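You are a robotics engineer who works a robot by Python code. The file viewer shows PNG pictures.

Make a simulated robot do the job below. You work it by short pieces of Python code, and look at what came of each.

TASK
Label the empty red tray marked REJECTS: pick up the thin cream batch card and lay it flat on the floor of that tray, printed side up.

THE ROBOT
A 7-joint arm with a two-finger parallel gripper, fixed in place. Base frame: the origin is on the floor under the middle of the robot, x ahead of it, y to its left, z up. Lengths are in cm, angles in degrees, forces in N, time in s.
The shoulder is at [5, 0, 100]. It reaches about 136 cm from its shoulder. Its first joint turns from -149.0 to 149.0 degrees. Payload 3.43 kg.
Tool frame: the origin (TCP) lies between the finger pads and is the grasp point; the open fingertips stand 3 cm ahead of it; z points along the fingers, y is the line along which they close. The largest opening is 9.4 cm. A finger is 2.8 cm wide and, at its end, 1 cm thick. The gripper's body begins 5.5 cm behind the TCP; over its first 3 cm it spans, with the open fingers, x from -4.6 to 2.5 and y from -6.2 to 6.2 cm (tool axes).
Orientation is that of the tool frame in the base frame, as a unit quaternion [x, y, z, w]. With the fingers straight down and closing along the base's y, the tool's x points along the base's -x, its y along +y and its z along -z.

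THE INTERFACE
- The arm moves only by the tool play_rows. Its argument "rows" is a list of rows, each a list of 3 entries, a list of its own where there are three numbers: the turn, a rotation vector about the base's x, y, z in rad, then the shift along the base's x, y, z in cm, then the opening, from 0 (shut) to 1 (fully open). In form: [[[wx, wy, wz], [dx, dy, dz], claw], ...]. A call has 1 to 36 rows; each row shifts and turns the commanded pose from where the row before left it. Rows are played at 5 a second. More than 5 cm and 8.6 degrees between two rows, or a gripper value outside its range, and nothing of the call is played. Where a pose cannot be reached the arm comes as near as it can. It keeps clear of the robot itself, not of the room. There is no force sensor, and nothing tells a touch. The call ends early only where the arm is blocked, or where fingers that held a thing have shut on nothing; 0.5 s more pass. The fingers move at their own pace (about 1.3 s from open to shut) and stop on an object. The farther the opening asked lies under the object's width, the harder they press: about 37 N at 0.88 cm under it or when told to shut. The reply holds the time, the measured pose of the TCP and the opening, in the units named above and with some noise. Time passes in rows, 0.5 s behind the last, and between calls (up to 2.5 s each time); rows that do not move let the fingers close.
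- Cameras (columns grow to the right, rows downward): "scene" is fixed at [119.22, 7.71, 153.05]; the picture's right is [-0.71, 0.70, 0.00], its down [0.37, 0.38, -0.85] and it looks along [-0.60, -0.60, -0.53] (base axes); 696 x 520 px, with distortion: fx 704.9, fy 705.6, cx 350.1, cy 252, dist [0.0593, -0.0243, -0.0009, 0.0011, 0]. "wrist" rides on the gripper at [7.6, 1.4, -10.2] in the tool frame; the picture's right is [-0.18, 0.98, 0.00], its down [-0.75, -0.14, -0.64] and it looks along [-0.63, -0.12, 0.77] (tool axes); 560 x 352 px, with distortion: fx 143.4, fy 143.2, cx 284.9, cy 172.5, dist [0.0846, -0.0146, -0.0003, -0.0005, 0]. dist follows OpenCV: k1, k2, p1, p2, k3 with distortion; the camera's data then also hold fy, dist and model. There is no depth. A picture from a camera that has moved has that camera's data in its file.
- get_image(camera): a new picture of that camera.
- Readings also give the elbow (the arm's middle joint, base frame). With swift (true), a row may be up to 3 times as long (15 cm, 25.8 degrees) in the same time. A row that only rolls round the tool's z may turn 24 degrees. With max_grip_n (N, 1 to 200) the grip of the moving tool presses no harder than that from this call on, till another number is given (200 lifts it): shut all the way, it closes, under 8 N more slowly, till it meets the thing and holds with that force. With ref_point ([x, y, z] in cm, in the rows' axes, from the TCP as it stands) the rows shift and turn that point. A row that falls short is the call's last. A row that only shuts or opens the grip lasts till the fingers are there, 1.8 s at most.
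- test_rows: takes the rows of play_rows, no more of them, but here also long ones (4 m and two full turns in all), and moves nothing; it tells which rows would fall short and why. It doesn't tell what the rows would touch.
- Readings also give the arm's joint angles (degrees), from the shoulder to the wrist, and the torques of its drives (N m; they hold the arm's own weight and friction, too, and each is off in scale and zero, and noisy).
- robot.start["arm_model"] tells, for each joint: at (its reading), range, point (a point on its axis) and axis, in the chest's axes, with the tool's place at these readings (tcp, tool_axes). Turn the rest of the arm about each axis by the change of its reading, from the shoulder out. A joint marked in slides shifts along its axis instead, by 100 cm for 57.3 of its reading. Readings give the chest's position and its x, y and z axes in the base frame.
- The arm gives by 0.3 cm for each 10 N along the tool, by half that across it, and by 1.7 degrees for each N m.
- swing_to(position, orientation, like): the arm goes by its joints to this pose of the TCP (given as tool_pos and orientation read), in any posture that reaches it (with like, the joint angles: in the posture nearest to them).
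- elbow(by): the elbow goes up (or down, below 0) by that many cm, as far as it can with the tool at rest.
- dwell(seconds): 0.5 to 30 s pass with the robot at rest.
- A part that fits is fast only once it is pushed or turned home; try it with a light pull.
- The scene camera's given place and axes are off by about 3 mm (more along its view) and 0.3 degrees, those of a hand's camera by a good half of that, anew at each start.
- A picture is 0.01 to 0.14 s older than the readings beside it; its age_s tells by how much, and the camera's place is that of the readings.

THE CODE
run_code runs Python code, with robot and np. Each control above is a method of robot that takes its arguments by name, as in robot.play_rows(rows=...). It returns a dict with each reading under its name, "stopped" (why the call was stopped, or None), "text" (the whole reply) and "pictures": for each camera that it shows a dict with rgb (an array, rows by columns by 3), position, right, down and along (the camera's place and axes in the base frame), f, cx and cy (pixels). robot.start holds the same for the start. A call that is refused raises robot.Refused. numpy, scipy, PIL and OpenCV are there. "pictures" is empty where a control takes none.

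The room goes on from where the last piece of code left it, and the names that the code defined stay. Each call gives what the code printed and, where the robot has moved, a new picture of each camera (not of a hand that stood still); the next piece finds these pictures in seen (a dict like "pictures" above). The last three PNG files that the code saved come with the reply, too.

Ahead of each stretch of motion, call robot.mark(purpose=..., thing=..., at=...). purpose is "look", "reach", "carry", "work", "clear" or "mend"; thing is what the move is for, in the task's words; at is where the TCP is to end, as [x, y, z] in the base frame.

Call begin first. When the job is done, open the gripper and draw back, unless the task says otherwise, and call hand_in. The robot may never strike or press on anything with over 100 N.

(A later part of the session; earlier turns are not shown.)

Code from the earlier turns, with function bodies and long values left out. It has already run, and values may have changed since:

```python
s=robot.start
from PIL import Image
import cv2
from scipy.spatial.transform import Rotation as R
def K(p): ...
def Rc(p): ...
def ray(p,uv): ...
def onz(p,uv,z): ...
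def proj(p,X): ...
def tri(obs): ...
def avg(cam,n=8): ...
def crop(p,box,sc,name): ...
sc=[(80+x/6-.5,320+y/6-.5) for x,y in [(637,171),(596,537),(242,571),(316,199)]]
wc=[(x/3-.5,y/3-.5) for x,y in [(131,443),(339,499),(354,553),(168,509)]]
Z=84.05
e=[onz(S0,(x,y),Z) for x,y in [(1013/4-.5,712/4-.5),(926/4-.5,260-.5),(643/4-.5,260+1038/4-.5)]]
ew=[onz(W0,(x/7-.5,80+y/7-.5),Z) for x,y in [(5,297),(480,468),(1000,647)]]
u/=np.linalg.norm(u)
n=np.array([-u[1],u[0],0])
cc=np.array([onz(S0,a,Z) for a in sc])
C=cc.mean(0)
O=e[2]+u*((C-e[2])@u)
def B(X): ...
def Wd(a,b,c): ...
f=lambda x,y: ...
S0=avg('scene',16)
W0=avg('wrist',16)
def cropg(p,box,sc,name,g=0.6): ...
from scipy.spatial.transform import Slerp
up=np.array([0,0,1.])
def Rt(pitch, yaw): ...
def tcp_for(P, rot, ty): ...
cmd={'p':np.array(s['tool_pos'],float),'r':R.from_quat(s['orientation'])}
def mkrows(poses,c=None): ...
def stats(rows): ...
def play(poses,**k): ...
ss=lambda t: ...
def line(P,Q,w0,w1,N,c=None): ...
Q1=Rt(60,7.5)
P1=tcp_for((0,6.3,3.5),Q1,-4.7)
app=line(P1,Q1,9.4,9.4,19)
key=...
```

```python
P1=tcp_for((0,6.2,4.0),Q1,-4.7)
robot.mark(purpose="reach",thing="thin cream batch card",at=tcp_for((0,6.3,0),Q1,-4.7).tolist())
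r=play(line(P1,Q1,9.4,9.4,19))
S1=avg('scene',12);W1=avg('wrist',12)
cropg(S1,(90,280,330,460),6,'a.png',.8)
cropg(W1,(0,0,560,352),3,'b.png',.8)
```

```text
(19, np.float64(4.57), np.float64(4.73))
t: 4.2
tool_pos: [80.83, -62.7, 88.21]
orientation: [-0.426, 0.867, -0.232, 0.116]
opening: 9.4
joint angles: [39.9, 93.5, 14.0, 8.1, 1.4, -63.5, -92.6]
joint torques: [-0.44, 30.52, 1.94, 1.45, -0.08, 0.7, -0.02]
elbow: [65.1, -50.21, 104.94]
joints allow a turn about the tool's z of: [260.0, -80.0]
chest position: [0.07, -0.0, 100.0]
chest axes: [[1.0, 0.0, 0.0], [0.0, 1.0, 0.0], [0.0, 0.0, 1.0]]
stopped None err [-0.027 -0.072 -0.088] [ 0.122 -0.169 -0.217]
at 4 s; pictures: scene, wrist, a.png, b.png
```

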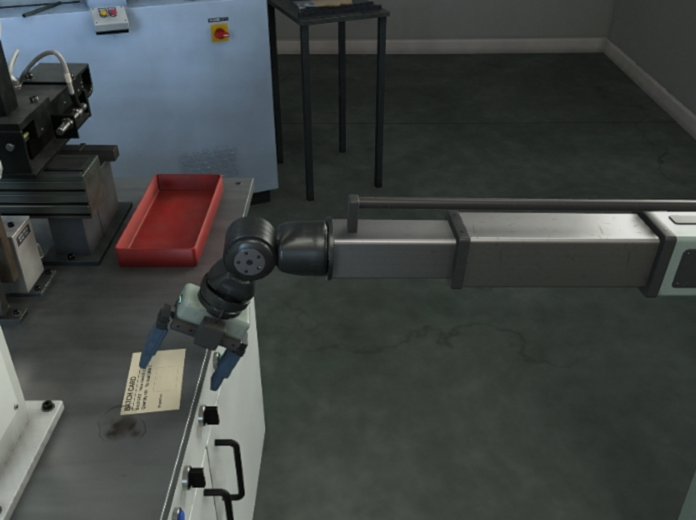

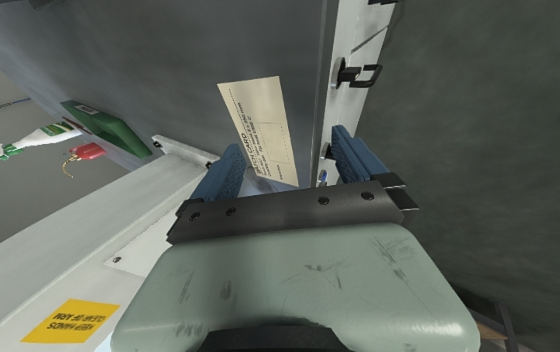

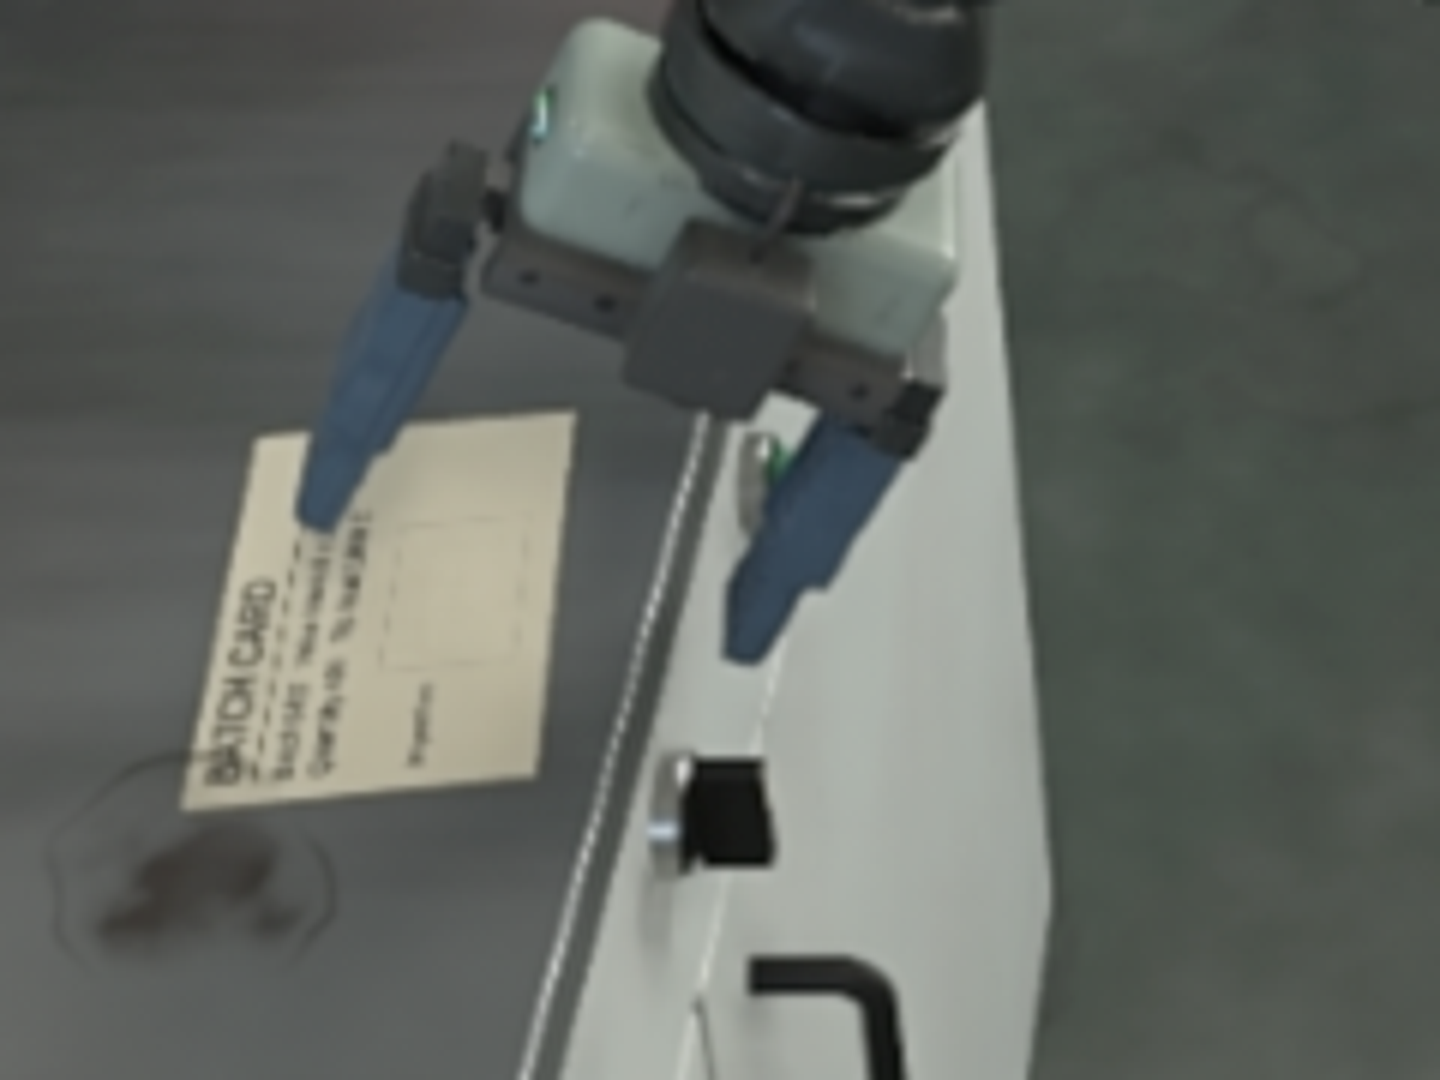

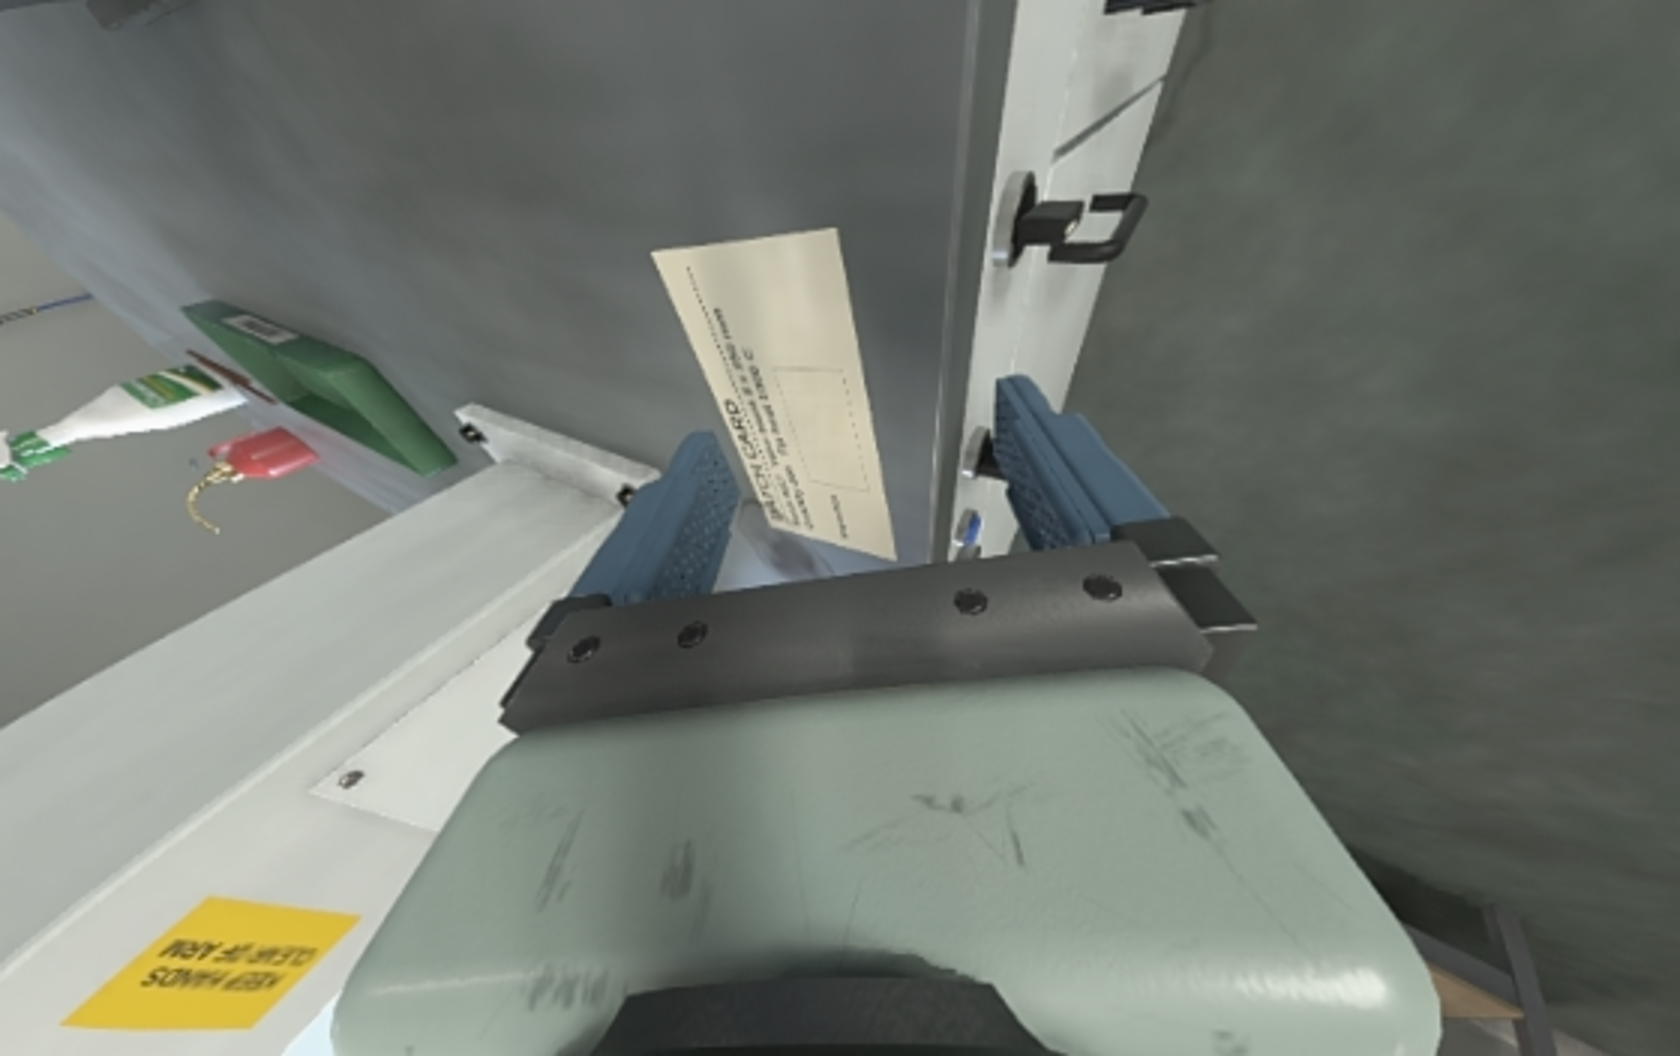

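```python
from scipy.ndimage import map_coordinates
def und(p,uv): return cv2.undistortPointsIter(np.array(uv,float).reshape(-1,1,2),K(p),np.array(p['dist']),None,None,(3,200,1e-10)).reshape(-1,2)
def dis(p,xy):
    xy=np.atleast_2d(xy);return cv2.projectPoints(np.c_[xy,np.ones(len(xy))],np.zeros(3),np.zeros(3),K(p),np.array(p['dist']))[0].reshape(-1,2)
def refine(p,cs,rng=None):
    g=p['rgb'][...,0].astype(float);N=und(p,cs);L=[]
    for i in range(4):
        a,b=N[i],N[(i+1)%4];lo,hi=(rng or {}).get(i,(.12,.88));ts=np.linspace(lo,hi,30)
        q=dis(p,a+np.outer(ts,b-a));d=q[-1]-q[0];d/=np.linalg.norm(d);m=np.array([-d[1],d[0]]);pts=[]
        for x in q:
            o=np.arange(-2.5,2.51,.1);v=map_coordinates(g,[x[1]+o*m[1],x[0]+o*m[0]],order=3)
            pts.append(x+o[np.argmax(np.abs(np.gradient(v)))]*m)
        vx,vy,x0,y0=cv2.fitLine((und(p,pts)*p['f']).astype(np.float32),cv2.DIST_HUBER,0.3,.001,.001).ravel()
        L.append(np.cross([x0/p['f'],y0/p['f'],1],[vx,vy,0]))
    out=[np.cross(L[i-1],L[i]) for i in range(4)]
    return dis(p,np.array([o[:2]/o[2] for o in out]))
sc=refine(S0,sc);wc=refine(W0,wc)
w1=refine(W1,[(x/3-.5,y/3-.5) for x,y in [(836,228),(896,561),(770,528),(651,252)]])
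print(sc,wc,w1)
for nm,obs in [('S0W0',lambda i:[(S0,sc[i]),(W0,wc[i])]),('S0W1',lambda i:[(S0,sc[i]),(W1,w1[i])]),('W0W1',lambda i:[(W0,wc[i]),(W1,w1[i])])]:
    X=np.array([tri(obs(i))[0] for i in range(4)]);print(nm,B(X),[tri(obs(i))[1][0] for i in range(4)],np.linalg.norm(X-np.roll(X,1,0),axis=1))
# finger tips in the pictures
Pm=np.array(r['tool_pos']);Qm=R.from_quat(r['orientation'])
def overlay(p,pts,box,sc_,name,g=.8):
    a=(255*(p['rgb']/255.)**g).astype(np.uint8)
    im=np.array(Image.fromarray(a).crop(box).resize(((box[2]-box[0])*sc_,(box[3]-box[1])*sc_),Image.BICUBIC))
    for q in proj(p,np.array(pts)):
        cv2.circle(im,(int((q[0]+.5-box[0])*sc_),int((q[1]+.5-box[1])*sc_)),3,(255,0,0),-1)
    Image.fromarray(im).save(name)
tips=[Pm+Qm.apply([x,y,3]) for x in(-1.4,1.4) for y in(-5.7,-4.7,4.7,5.7)]
overlay(S1,tips,(120,320,260,410),10,'a.png');overlay(W1,tips,(200,100,380,200),8,'b.png')
```

```text
[[185.074 348.115]
 [178.721 408.73 ]
 [119.627 414.564]
 [132.508 352.378]] [[ 42.398 147.019]
 [112.082 165.851]
 [117.628 184.068]
 [ 55.464 169.021]] [[278.385  75.206]
 [298.669 186.59 ]
 [256.672 175.132]
 [216.31   83.514]]
S0W0 [[ 7.209  3.361 -0.032]
 [-5.535  1.675 -0.096]
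 [-6.711  9.307  0.026]
 [ 6.134 10.983  0.018]] [np.float64(0.18), np.float64(0.14), np.float64(0.13), np.float64(0.15)] [ 7.698 12.856  7.723 12.954]
S0W1 [[ 6.527  3.086  0.226]
 [-6.37   1.27   0.459]
 [-7.393  8.958  0.448]
 [ 5.511 10.757  0.342]] [np.float64(0.12), np.float64(0.15), np.float64(0.09), np.float64(0.01)] [ 7.739 13.026  7.755 13.029]
W0W1 [[ 6.663  2.568  0.72 ]
 [-5.904  0.904  0.679]
 [-6.98   8.514  0.668]
 [ 5.652 10.14   0.715]] [np.float64(0.06), np.float64(0.09), np.float64(0.04), np.float64(0.07)] [ 7.64  12.676  7.686 12.737]
at 4 s; pictures: a.png, b.png
```

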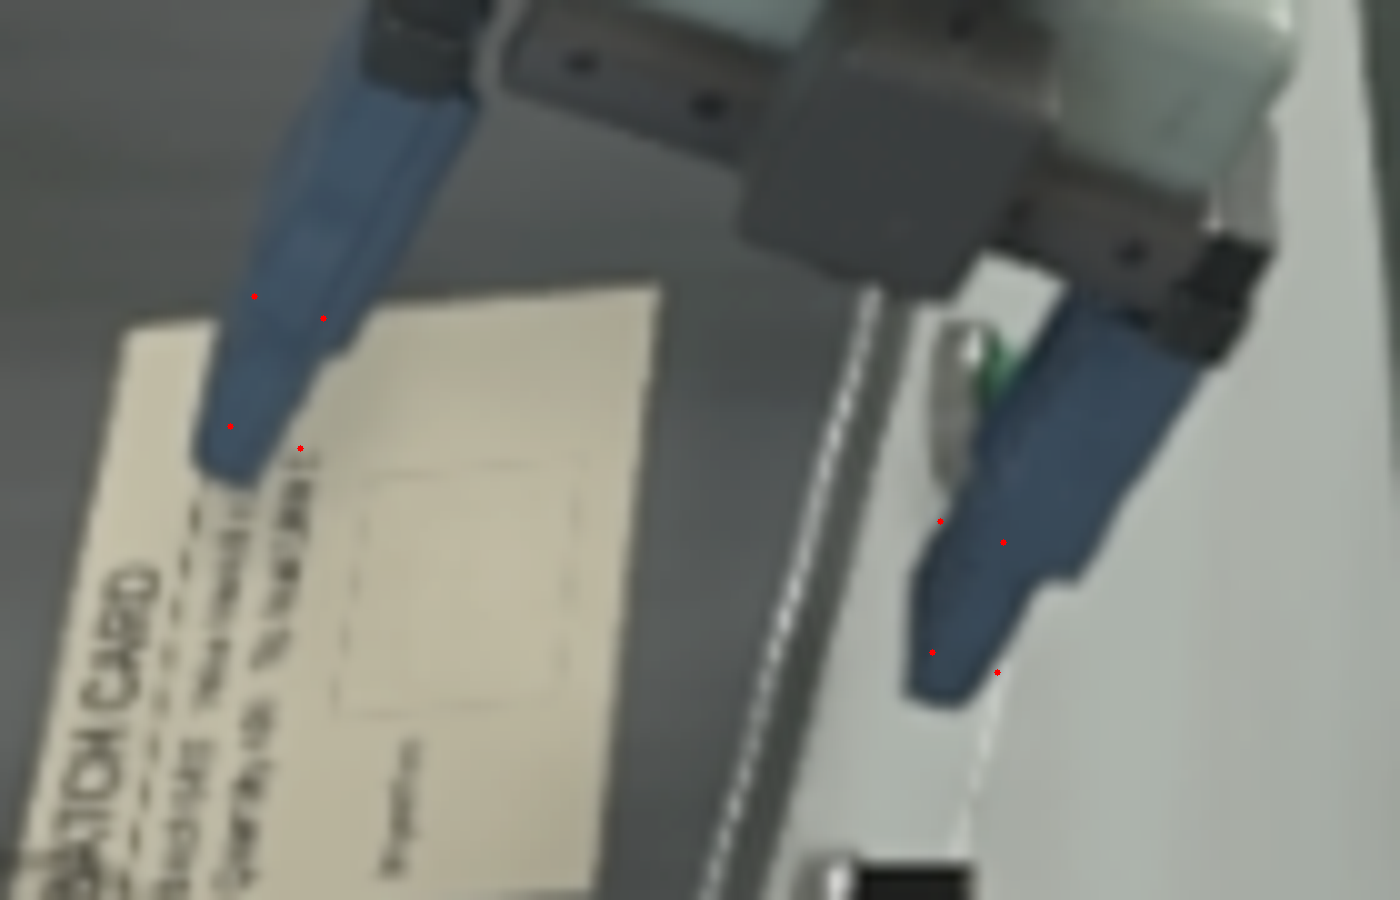

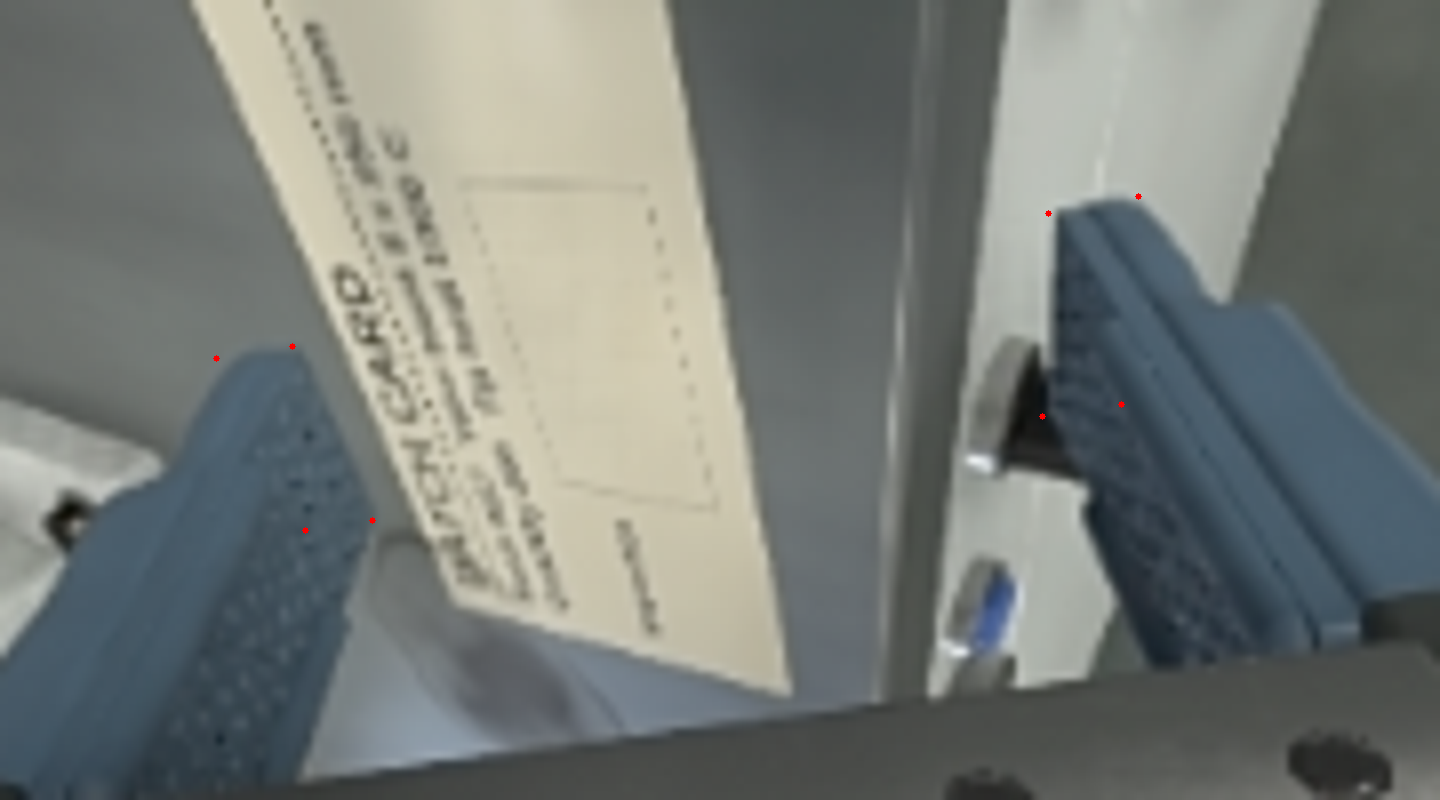

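```python
from scipy.optimize import least_squares
def adj(p,d):
    q=dict(p);M=Rc(p);M2=M@R.from_rotvec(np.radians(d[3:6])).as_matrix()
    q['position']=np.array(p['position'])+M@d[:3];q['right'],q['down'],q['along']=M2.T;return q
P0m=np.array(s['tool_pos']);Q0m=R.from_quat(s['orientation'])
P1m,Q1m=Pm,Qm
ftS=[(P1m+Q1m.apply([-1.4,-4.7,3]),(120+251/10-.5,320+491/10-.5)),(P1m+Q1m.apply([-1.4,4.7,3]),(120+903/10-.5,320+699/10-.5)),(P1m+Q1m.apply([1.4,4.7,3]),(120+911/10-.5,320+572/10-.5)),
     (P0m+Q0m.apply([-1.4,-4.7,3]),(480+165/5-.5,300+778/5-.5)),(P0m+Q0m.apply([1.4,-4.7,3]),(480+252/5-.5,300+695/5-.5))]
ftW=[([1.4,-4.7,3],(200+297/8-.5,100+349/8-.5)),([-1.4,-4.7,3],(200+373/8-.5,100+513/8-.5)),([1.4,4.7,3],(200+1057/8-.5,100+213/8-.5)),([-1.4,4.7,3],(200+1051/8-.5,100+410/8-.5))]
def cardpts(c):
    a,b,z,yw,L,W=c;t=np.radians(yw);e1=np.array([np.cos(t),np.sin(t)]);e2=np.array([-e1[1],e1[0]])
    return np.array([Wd(*(np.array([a,b])+i*L/2*e1+j*W/2*e2),z) for i,j in[(1,-1),(-1,-1),(-1,1),(1,1)]])
def grow(q,e):
    out=[];c=q.mean(0)
    for i in range(4):
        ns=[]
        for a,b in[(q[i-1],q[i]),(q[i],q[(i+1)%4])]:
            d=(b-a)/np.linalg.norm(b-a);m=np.array([-d[1],d[0]]);m*=np.sign(m@(a-c));ns.append(m)
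        out.append(q[i]+np.linalg.solve(np.array(ns),[e,e]))
    return np.array(out)
def res(x):
    ds,dw,c,d1,d0,eg=x[:6],x[6:12],x[12:18],x[18:24],x[24:30],x[30]
    Sa=adj(S0,ds);Wa=adj(adj(W0,dw),d0);Wb=adj(adj(W1,dw),d1);X=cardpts(c)
    o=[(grow(proj(Sa,X),eg)-sc).ravel()/.25,(grow(proj(Wa,X),eg)-wc).ravel()/.25,(grow(proj(Wb,X),eg)-w1).ravel()/.25]
    o+=[(proj(Sa,P)[0]-q)/1. for P,q in ftS]
    o+=[(proj(adj(W1,dw),P1m+Q1m.apply(P))[0]-q)/.8 for P,q in ftW]
    o+=[ds/np.array([.3,.3,.5,.3,.3,.3]),dw/np.array([.17,.17,.25,.2,.2,.2]),d1/.05,d0/.05,[eg/.3]]
    return np.concatenate(o)
x0=np.zeros(31);x0[12:18]=[0,6,.3,7.5,12.7,7.6]
sol=least_squares(res,x0);x=sol.x;sd=np.sqrt(np.diag(np.linalg.inv(sol.jac.T@sol.jac)))
print(sol.cost,x[:6],x[6:12],'\ncard',x[12:18],sd[12:18],x[30]);print(sol.fun[:42])
ds,dw,card=x[:6],x[6:12],x[12:18];ZT=Z+card[2]
Sa=adj(S0,ds);Wb=adj(W1,dw)
print('edge S',B([onz(Sa,(x_,y),ZT) for x_,y in [(1013/4-.5,712/4-.5),(926/4-.5,260-.5),(643/4-.5,260+1038/4-.5)]]))
print('edge W highlight',B([onz(Wb,(200+a/8-.5,100+b/8-.5),ZT) for a,b in[(900,320),(882,690)]]),'dark line',B([onz(Wb,(200+a/8-.5,100+b/8-.5),ZT) for a,b in[(918,320),(893,690)]]))
print(B(cardpts(card)))
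```

```text
7.99785474140295 [ 0.275 -0.191  0.226  0.189  0.087 -0.044] [-0.058  0.014 -0.099 -0.174 -0.021 -0.024] 
card [-0.126  5.567  0.874  7.563 12.694  7.614] [0.063 0.06  0.072 0.128 0.065 0.054] 0.11915196909581581
[ 0.154  0.241 -0.243 -0.16   0.476 -0.741 -0.551  1.072 -0.046 -0.434
  0.65   0.625 -0.275 -0.109 -0.193  0.267 -0.304 -0.032  0.549  0.566
 -0.487  0.019  0.344 -0.414  1.052 -0.241 -0.59  -0.681 -0.542 -1.116
  0.131  0.292  0.473  0.041  0.413 -0.938  0.852  0.489 -0.817 -0.233
 -0.812  0.526]
edge S [[ 65.271  -0.625   0.874]
 [ 31.511  -0.667   0.874]
 [-23.278  -0.638   0.874]]
edge W highlight [[ 1.737 -0.505  0.874]
 [-4.947 -0.601  0.874]] dark line [[ 1.786 -0.725  0.874]
 [-4.855 -0.781  0.874]]
[[ 6.667  2.629  0.874]
 [-5.916  0.958  0.874]
 [-6.919  8.506  0.874]
 [ 5.665 10.177  0.874]]
at 4 s; pictures: none, as the robot has not moved
```

```python
O=Wd(0,-0.7,card[2]);Z=O[2];print(O)
print([robot.get_image(camera='wrist').get('joint torques') for i in range(2)])
P2=tcp_for((-0.17,6.6,-0.13),Q1,-4.7)
robot.mark(purpose="reach",thing="thin cream batch card",at=P2.tolist())
p0=cmd['p'].copy()
r=play([(p0+(P2-p0)*t,Q1,9.4) for t in (.2,.55,.8,.93,1)])
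def tip(r,ty): return B(np.array(r['tool_pos'])+R.from_quat(r['orientation']).apply([0,ty,3]))
print(tip(r,-4.7))
S2=adj(avg('scene',6),ds);W2=adj(avg('wrist',6),dw)
cropg(S2,(90,280,330,460),5,'a.png',.8)
cropg(W2,(160,40,400,220),5,'b.png',.8)
```

```text
[ 80.394 -61.141  84.924]
[None, None]
(5, np.float64(1.15), np.float64(0.0))
t: 5.4
tool_pos: [80.81, -62.41, 85.24]
orientation: [-0.425, 0.866, -0.236, 0.116]
opening: 9.4
joint angles: [39.7, 91.6, 13.9, 8.0, 1.3, -61.2, -92.4]
joint torques: [-0.49, 24.54, 1.01, -0.43, -0.1, -0.19, 0.0]
elbow: [64.78, -49.9, 102.46]
joints allow a turn about the tool's z of: [260.0, -80.0]
chest position: [0.06, 0.01, 100.0]
chest axes: [[1.0, 0.0, 0.0002], [0.0, 1.0, -0.0001], [-0.0002, 0.0001, 1.0]]
stopped None err [ 0.046 -0.114  0.198] [-0.289 -0.405 -0.32 ]
[-0.091  6.719  0.116]
at 5 s; pictures: scene, wrist, a.png, b.png
```

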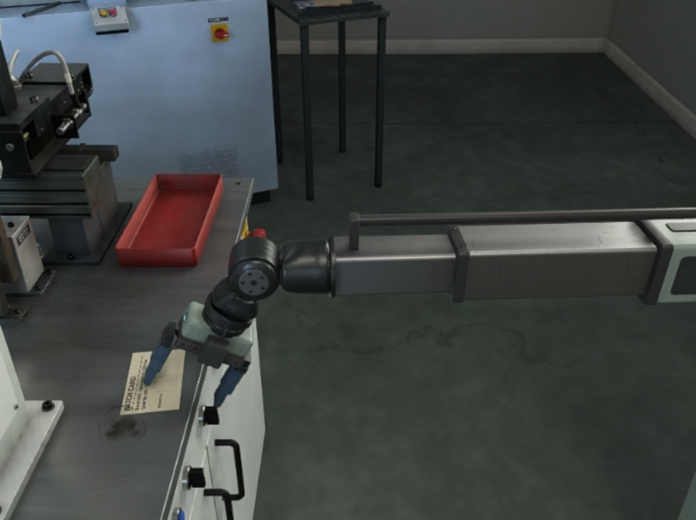

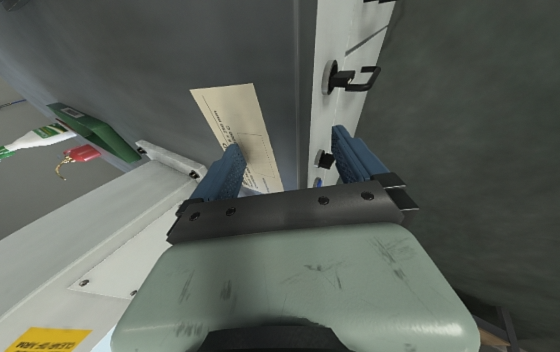

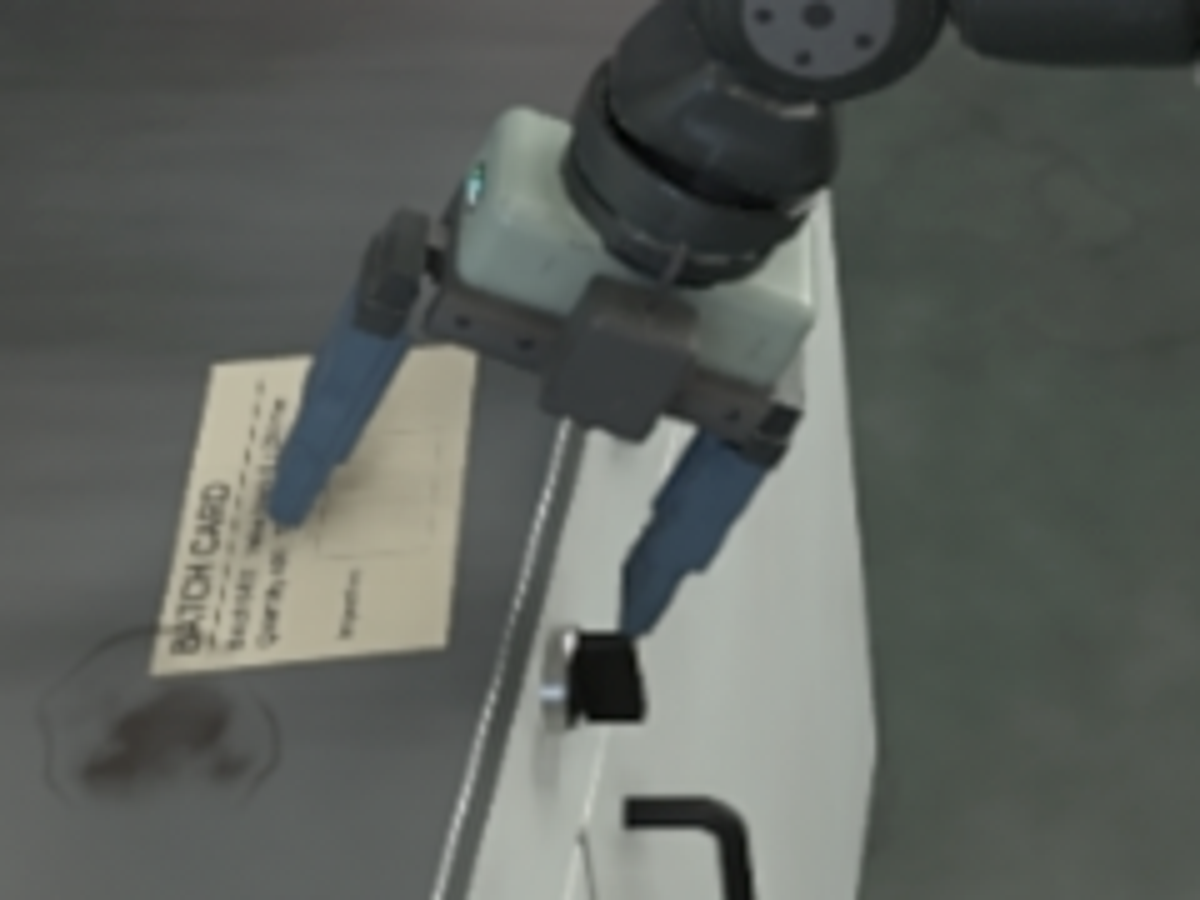

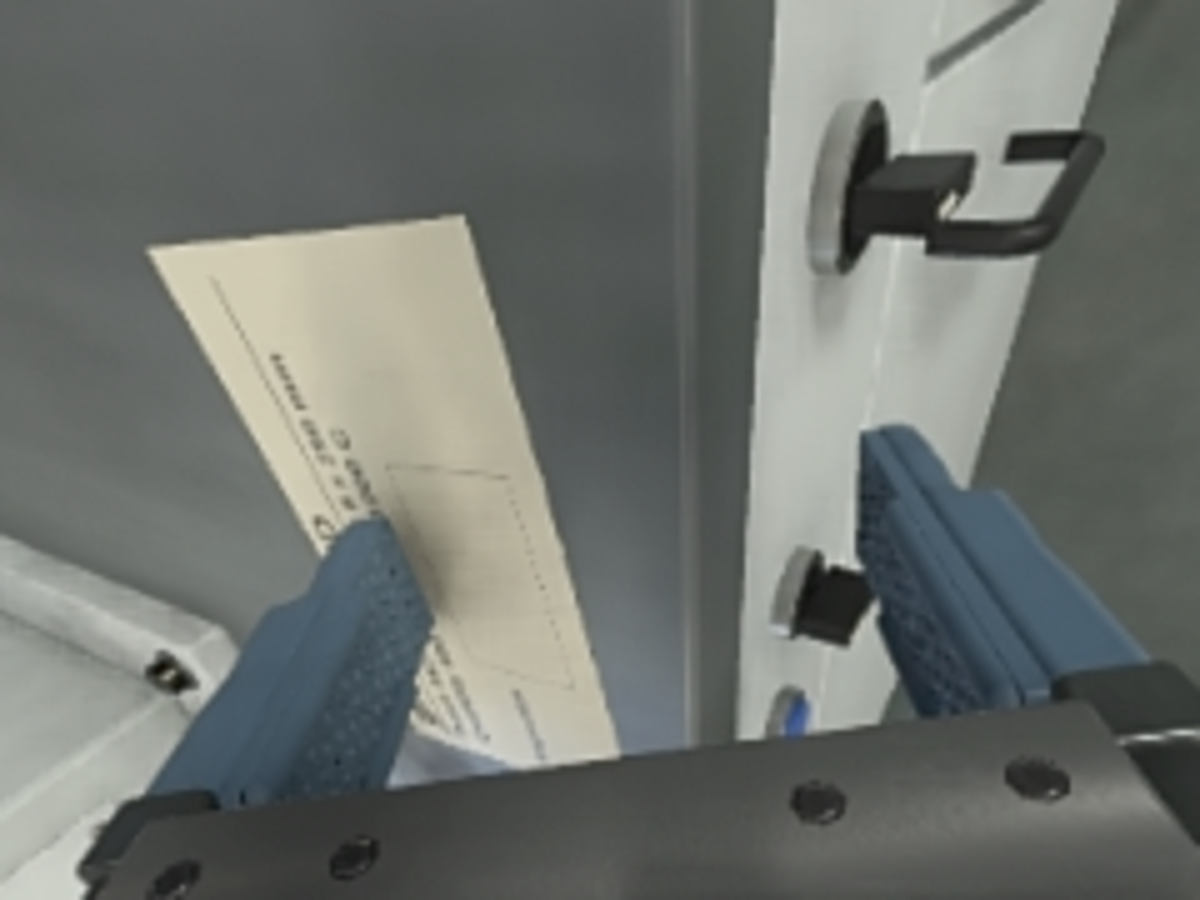

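```python
h=np.cos(np.radians(7.5))*n-np.sin(np.radians(7.5))*u
P3=P2-5.1*h
robot.mark(purpose="work",thing="thin cream batch card",at=P3.tolist())
r=play(line(P3,Q1,9.4,9.4,8))
print(tip(r,-4.7))
S3=adj(avg('scene',6),ds);W3=adj(avg('wrist',6),dw)
cropg(S3,(90,280,330,460),5,'a.png',.8)
cropg(W3,(160,40,400,220),5,'b.png',.8)
```

```text
(8, np.float64(0.94), np.float64(0.0))
t: 7.3
tool_pos: [76.71, -59.24, 85.18]
orientation: [-0.424, 0.866, -0.238, 0.118]
opening: 9.4
joint angles: [39.8, 91.6, 12.3, 6.5, 1.4, -60.9, -92.5]
joint torques: [-0.2, 22.23, -0.24, -1.53, -0.03, -0.77, 0.04]
elbow: [60.95, -46.72, 101.98]
joints allow a turn about the tool's z of: [260.0, -80.0]
chest position: [0.06, 0.01, 100.0]
chest axes: [[1.0, 0.0, 0.0001], [0.0, 1.0, -0.0001], [-0.0001, 0.0001, 1.0]]
stopped None err [-0.002 -0.041  0.138] [-0.376 -0.728 -0.392]
[0.563 1.579 0.086]
at 7 s; pictures: scene, wrist, a.png, b.png
```

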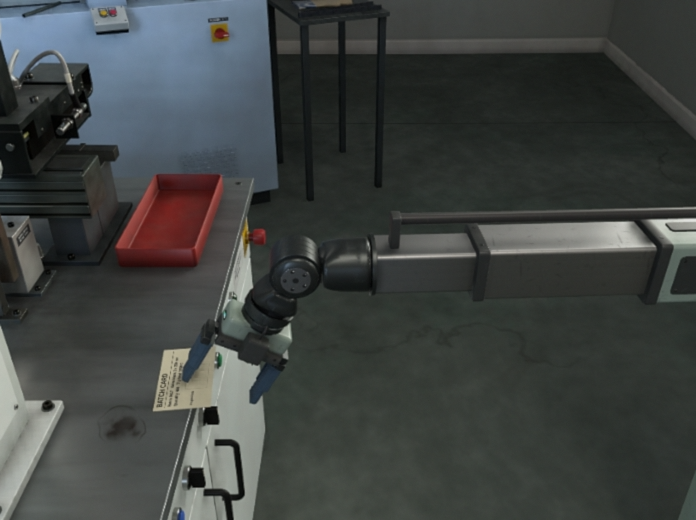

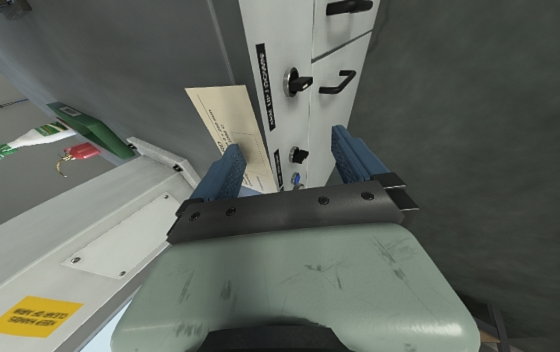

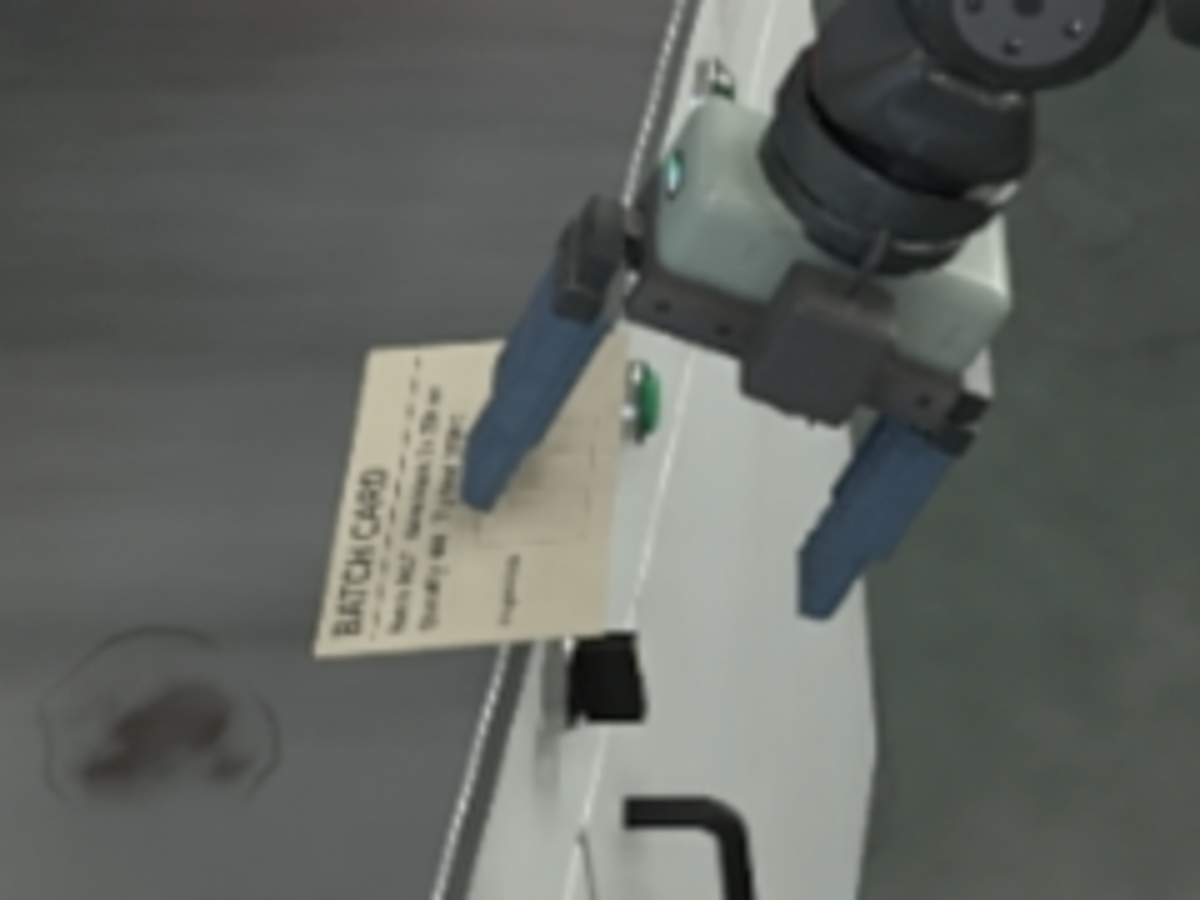

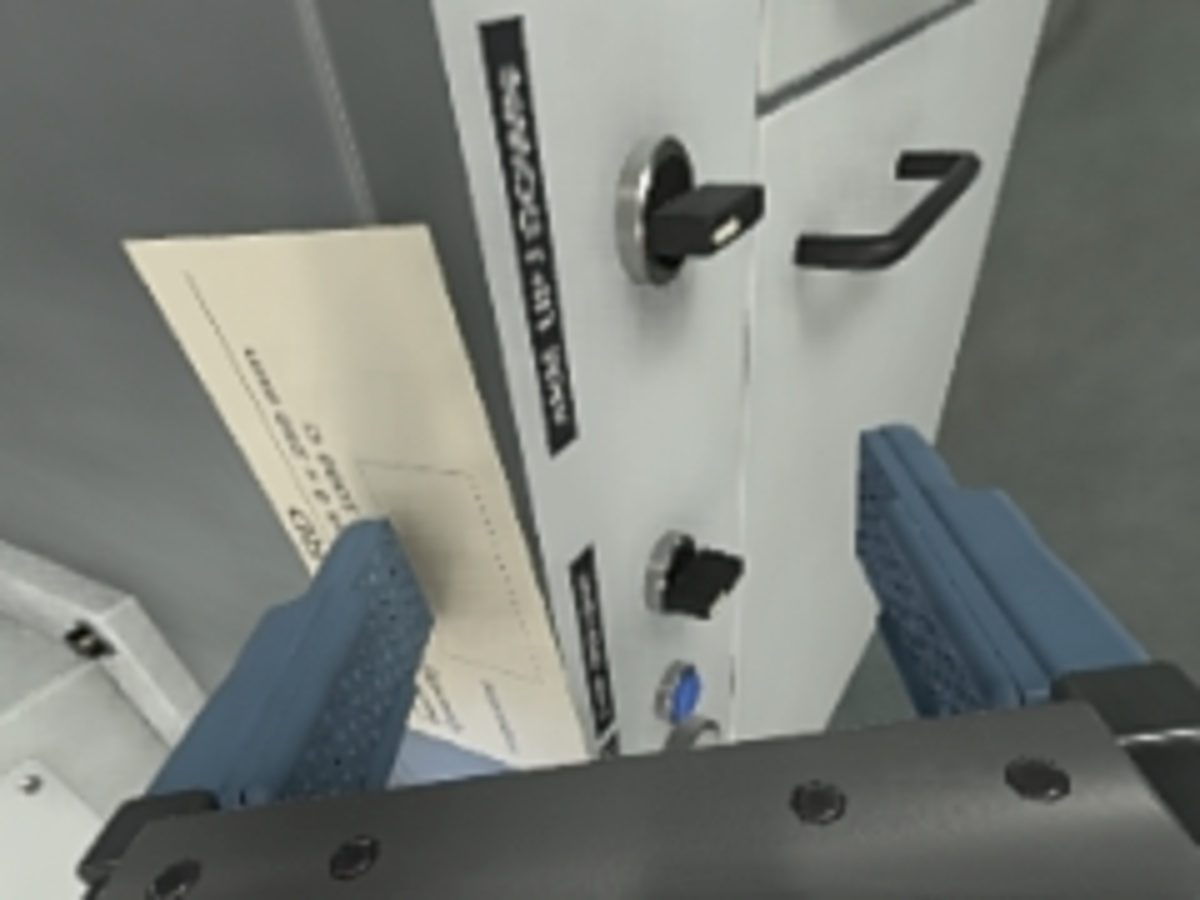

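```python
O[2]=85.0;Z=85.0
g=lambda x,y:(90+x/5-.5,280+y/5-.5)
cS=B([onz(S3,g(*q),Z-.07) for q in[(629,333),(605,634),(314,657),(368,350)]]);print(cS,cS.mean(0))
g=lambda x,y:(160+x/5-.5,40+y/5-.5)
print(B([onz(W3,g(*q),Z) for q in[(427,224),(122,241),(588,755)]]))
print('edge',B([onz(W3,g(*q),Z) for q in[(368,215),(305,5),(378,215),(315,5)]]))
print('edge2',B([onz(W2,g(*q),Z) for q in[(686,300),(688,700),(697,300),(696,700)]]))
print('card2',B([onz(W2,g(*q),Z) for q in[(464,214),(147,248)]]))
```

```text
[[ 7.167 -1.119 -0.07 ]
 [-5.512 -2.557 -0.07 ]
 [-6.336  5.066 -0.07 ]
 [ 6.392  6.526 -0.07 ]] [ 0.428  1.979 -0.07 ]
[[ 7.25  -1.272  0.   ]
 [ 6.442  6.227  0.   ]
 [-3.578 -2.367  0.   ]]
edge [[ 7.284 -0.198  0.   ]
 [ 9.339 -0.188  0.   ]
 [ 7.296 -0.394  0.   ]
 [ 9.336 -0.353  0.   ]]
edge2 [[ 5.906  0.17   0.   ]
 [-1.44   0.271  0.   ]
 [ 5.919  0.018  0.   ]
 [-1.358  0.095  0.   ]]
card2 [[ 6.637  3.492  0.   ]
 [ 5.603 11.202  0.   ]]
at 7 s; pictures: none, as the robot has not moved
```

```python
T0=B(cmd['p']+cmd['r'].apply([0,-4.7,3]));print(T0)
hb=np.array([-np.sin(np.radians(7.5)),np.cos(np.radians(7.5)),0])
T1=T0-.7*hb
ps=[(tcp_for(T0-.7*t*hb,Q1,-4.7),Q1,9.4) for t in(.5,1)]
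ps.append((tcp_for(T1+[0,0,.5],Q1,-4.7),Q1,9.4))
Q2=Rt(20,6.5);Lw=np.array([.7,-.7,-1.5]);Pg=tcp_for(Lw,Q2,1.5);T2=B(Pg+Q2.apply([0,-1.5,3]))
N=9
for i in range(1,N+1):
    t=ss(i/N);Q=Rt(60-40*t,7.5-t);w=9.4-6.4*ss(min(1,i/(N-1)))
    T=T1+(T2-T1)*t;T[2]=[.9,1.2][i-1] if i<3 else T2[2]
    ps.append((tcp_for(T,Q,-w/2),Q,w))
for P,Q,w in ps: print(B(P+Q.apply([0,-w/2,3])),B(P+Q.apply([0,w/2,3])),round(w,1))
print(robot.test_rows(rows=mkrows(ps))['text'])
robot.mark(purpose="reach",thing="thin cream batch card",at=Pg.tolist())
r=play(ps)
print(tip(r,r['opening']/2))
S4=adj(avg('scene',6),ds);W4=adj(avg('wrist',6),dw)
cropg(S4,(90,280,330,460),5,'a.png',.8)
cropg(W4,(160,40,400,220),5,'b.png',.8)
```

```text
[ 0.496  1.544 -0.206]
[ 0.541  1.197 -0.206] [ 1.604 -6.874 -4.906] 9.4
[ 0.587  0.85  -0.206] [ 1.65  -7.221 -4.906] 9.4
[0.587 0.85  0.294] [ 1.65  -7.221 -4.406] 9.4
[0.587 0.831 0.9  ] [ 1.599 -6.894 -3.85 ] 9.1
[0.587 0.783 1.2  ] [ 1.469 -6.037 -3.624] 8.4
[0.586 0.712 1.319] [ 1.294 -4.862 -3.458] 7.4
[0.586 0.629 1.319] [ 1.11  -3.593 -3.192] 6.2
[0.585 0.541 1.319] [ 0.947 -2.439 -2.711] 5.0
[0.585 0.457 1.319] [ 0.823 -1.551 -2.132] 4.0
[0.584 0.386 1.319] [ 0.744 -0.991 -1.648] 3.3
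[0.584 0.338 1.319] [ 0.708 -0.749 -1.475] 3.0
[0.584 0.319 1.319] [ 0.7 -0.7 -1.5] 3.0
every row is in reach
(12, np.float64(0.55), np.float64(6.64))
t: 10.6
tool_pos: [77.59, -59.66, 85.94]
orientation: [-0.355, 0.739, -0.515, 0.251]
opening: 2.95
joint angles: [39.7, 84.5, 10.1, 4.5, 5.0, -14.7, -95.1]
joint torques: [-0.35, 26.69, -3.11, -2.68, -0.03, 1.1, -0.07]
elbow: [55.29, -41.84, 93.68]
joints allow a turn about the tool's z of: [270.0, -80.0]
chest position: [0.07, -0.0, 100.0]
chest axes: [[1.0, 0.0, 0.0], [0.0, 1.0, 0.0], [0.0, 0.0, 1.0]]
stopped None err [-0.007  0.051  0.004] [ 0.306 -0.105 -0.074]
[ 0.658 -0.738 -1.476]
at 11 s; pictures: scene, wrist, a.png, b.png
```

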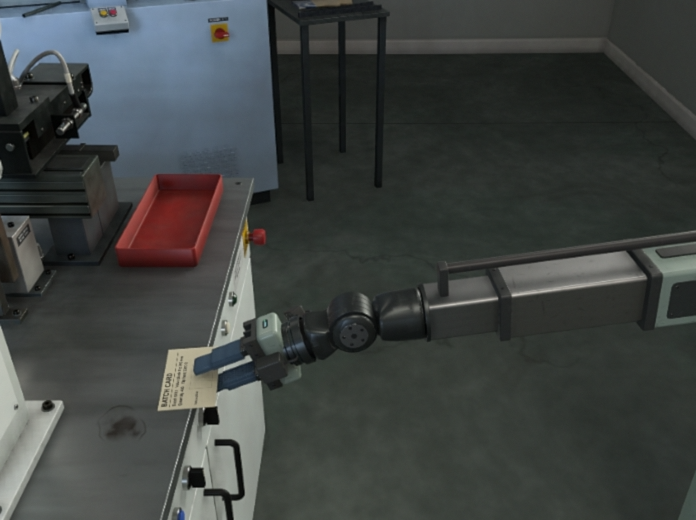

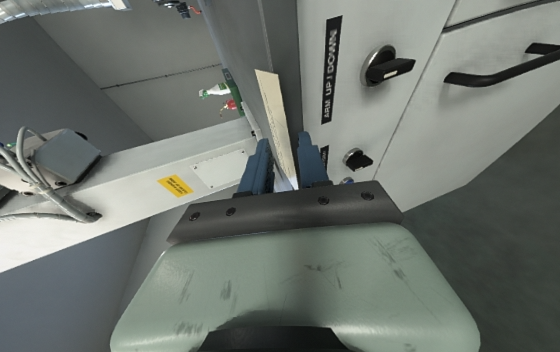

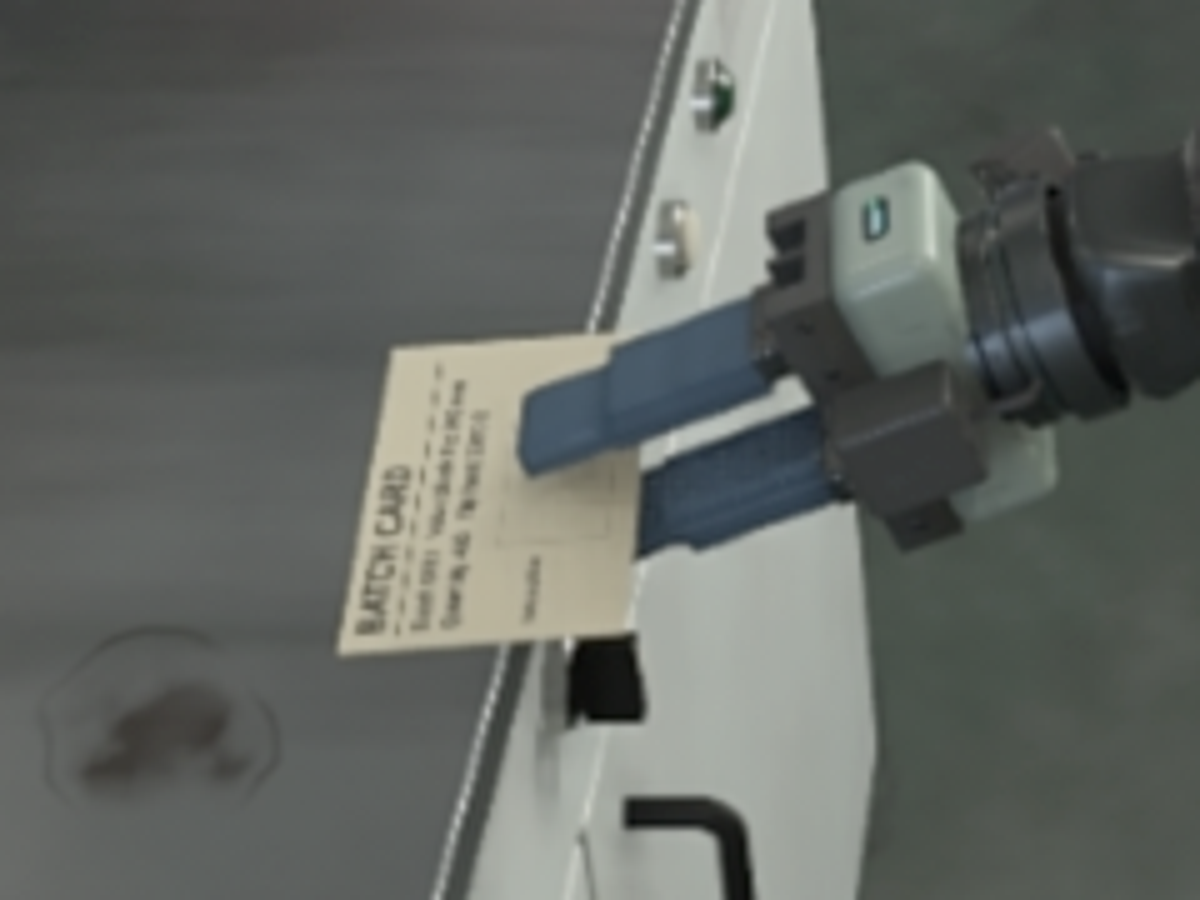

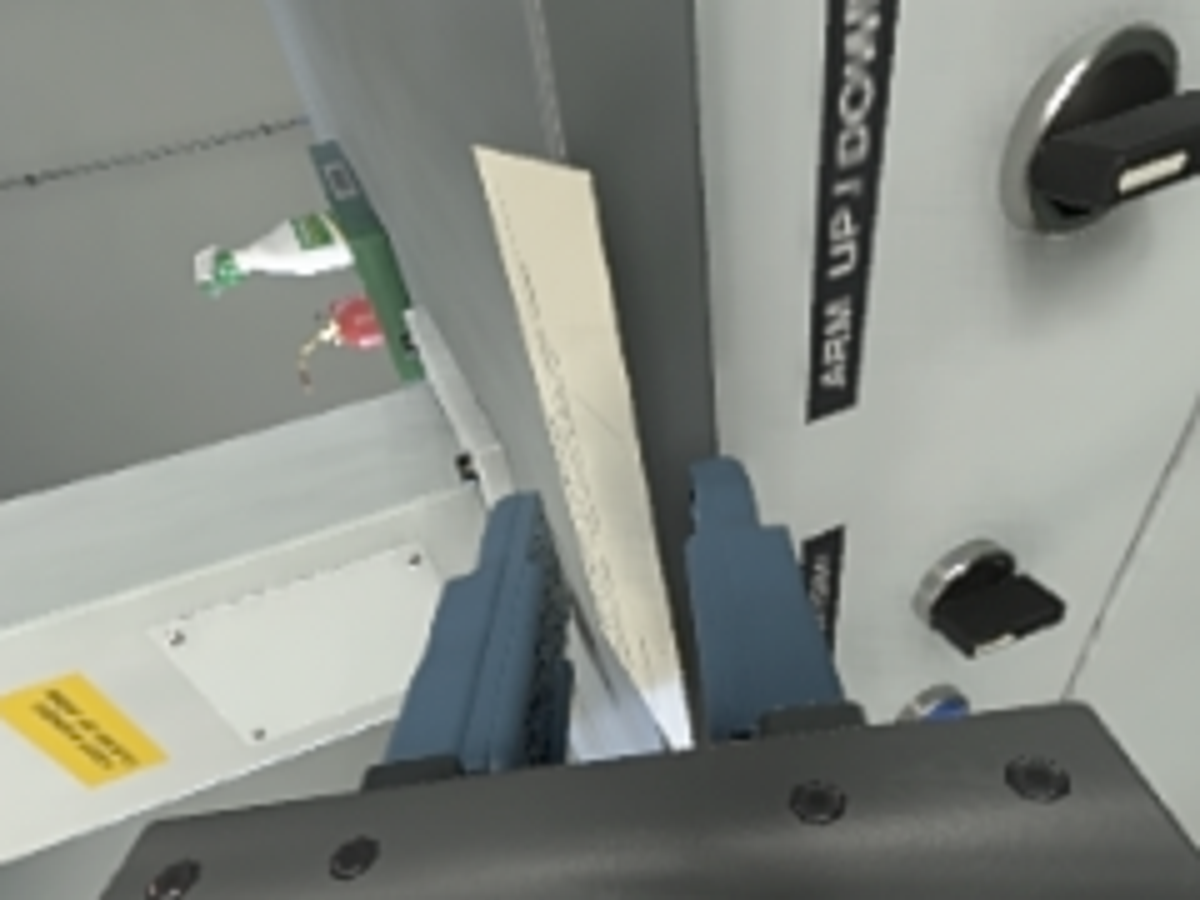

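```python
g=lambda x,y:(90+x/5-.5,280+y/5-.5)
print(B([onz(S4,g(*q),Z-.07) for q in[(630,632),(338,656),(391,348)]]))
Pp=tcp_for([.7,-.7,2.2],Q2,0)
robot.mark(purpose="reach",thing="thin cream batch card",at=Pp.tolist())
ps=[]
for c,w in [(-1.0,2.6),(-.1,2.1),(.9,1.6),(1.6,1.2),(2.2,0)]:
    ps.append((tcp_for([.7,-.7,c],Q2,w/2),Q2,w))
ps+= [(Pp,Q2,0)]*2
r=play(ps,max_grip_n=15)
print(tip(r,0))
S5=adj(avg('scene',6),ds);W5=adj(avg('wrist',6),dw)
cropg(S5,(90,280,330,460),5,'a.png',.8)
cropg(W5,(160,40,400,220),5,'b.png',.8)
```

```text
[[-5.439 -3.219 -0.07 ]
 [-6.303  4.435 -0.07 ]
 [ 6.482  5.863 -0.07 ]]
(7, np.float64(0.77), np.float64(0.0))
t: 12.2
tool_pos: [77.15, -59.38, 88.34]
orientation: [-0.355, 0.739, -0.515, 0.251]
opening: 0.02
joint angles: [39.7, 86.2, 9.9, 4.3, 4.5, -16.4, -94.5]
joint torques: [-0.55, 26.73, -2.1, -2.14, -0.12, 1.0, 0.0]
elbow: [54.98, -41.18, 95.54]
joints allow a turn about the tool's z of: [270.0, -80.0]
chest position: [0.07, -0.0, 100.0]
chest axes: [[1.0, 0.0, 0.0], [0.0, 1.0, 0.0], [0.0, 0.0, 1.0]]
stopped None err [-0.045  0.012  0.114] [ 0.306 -0.105 -0.074]
[ 0.721 -0.742  2.309]
at 12 s; pictures: scene, wrist, a.png, b.png
```

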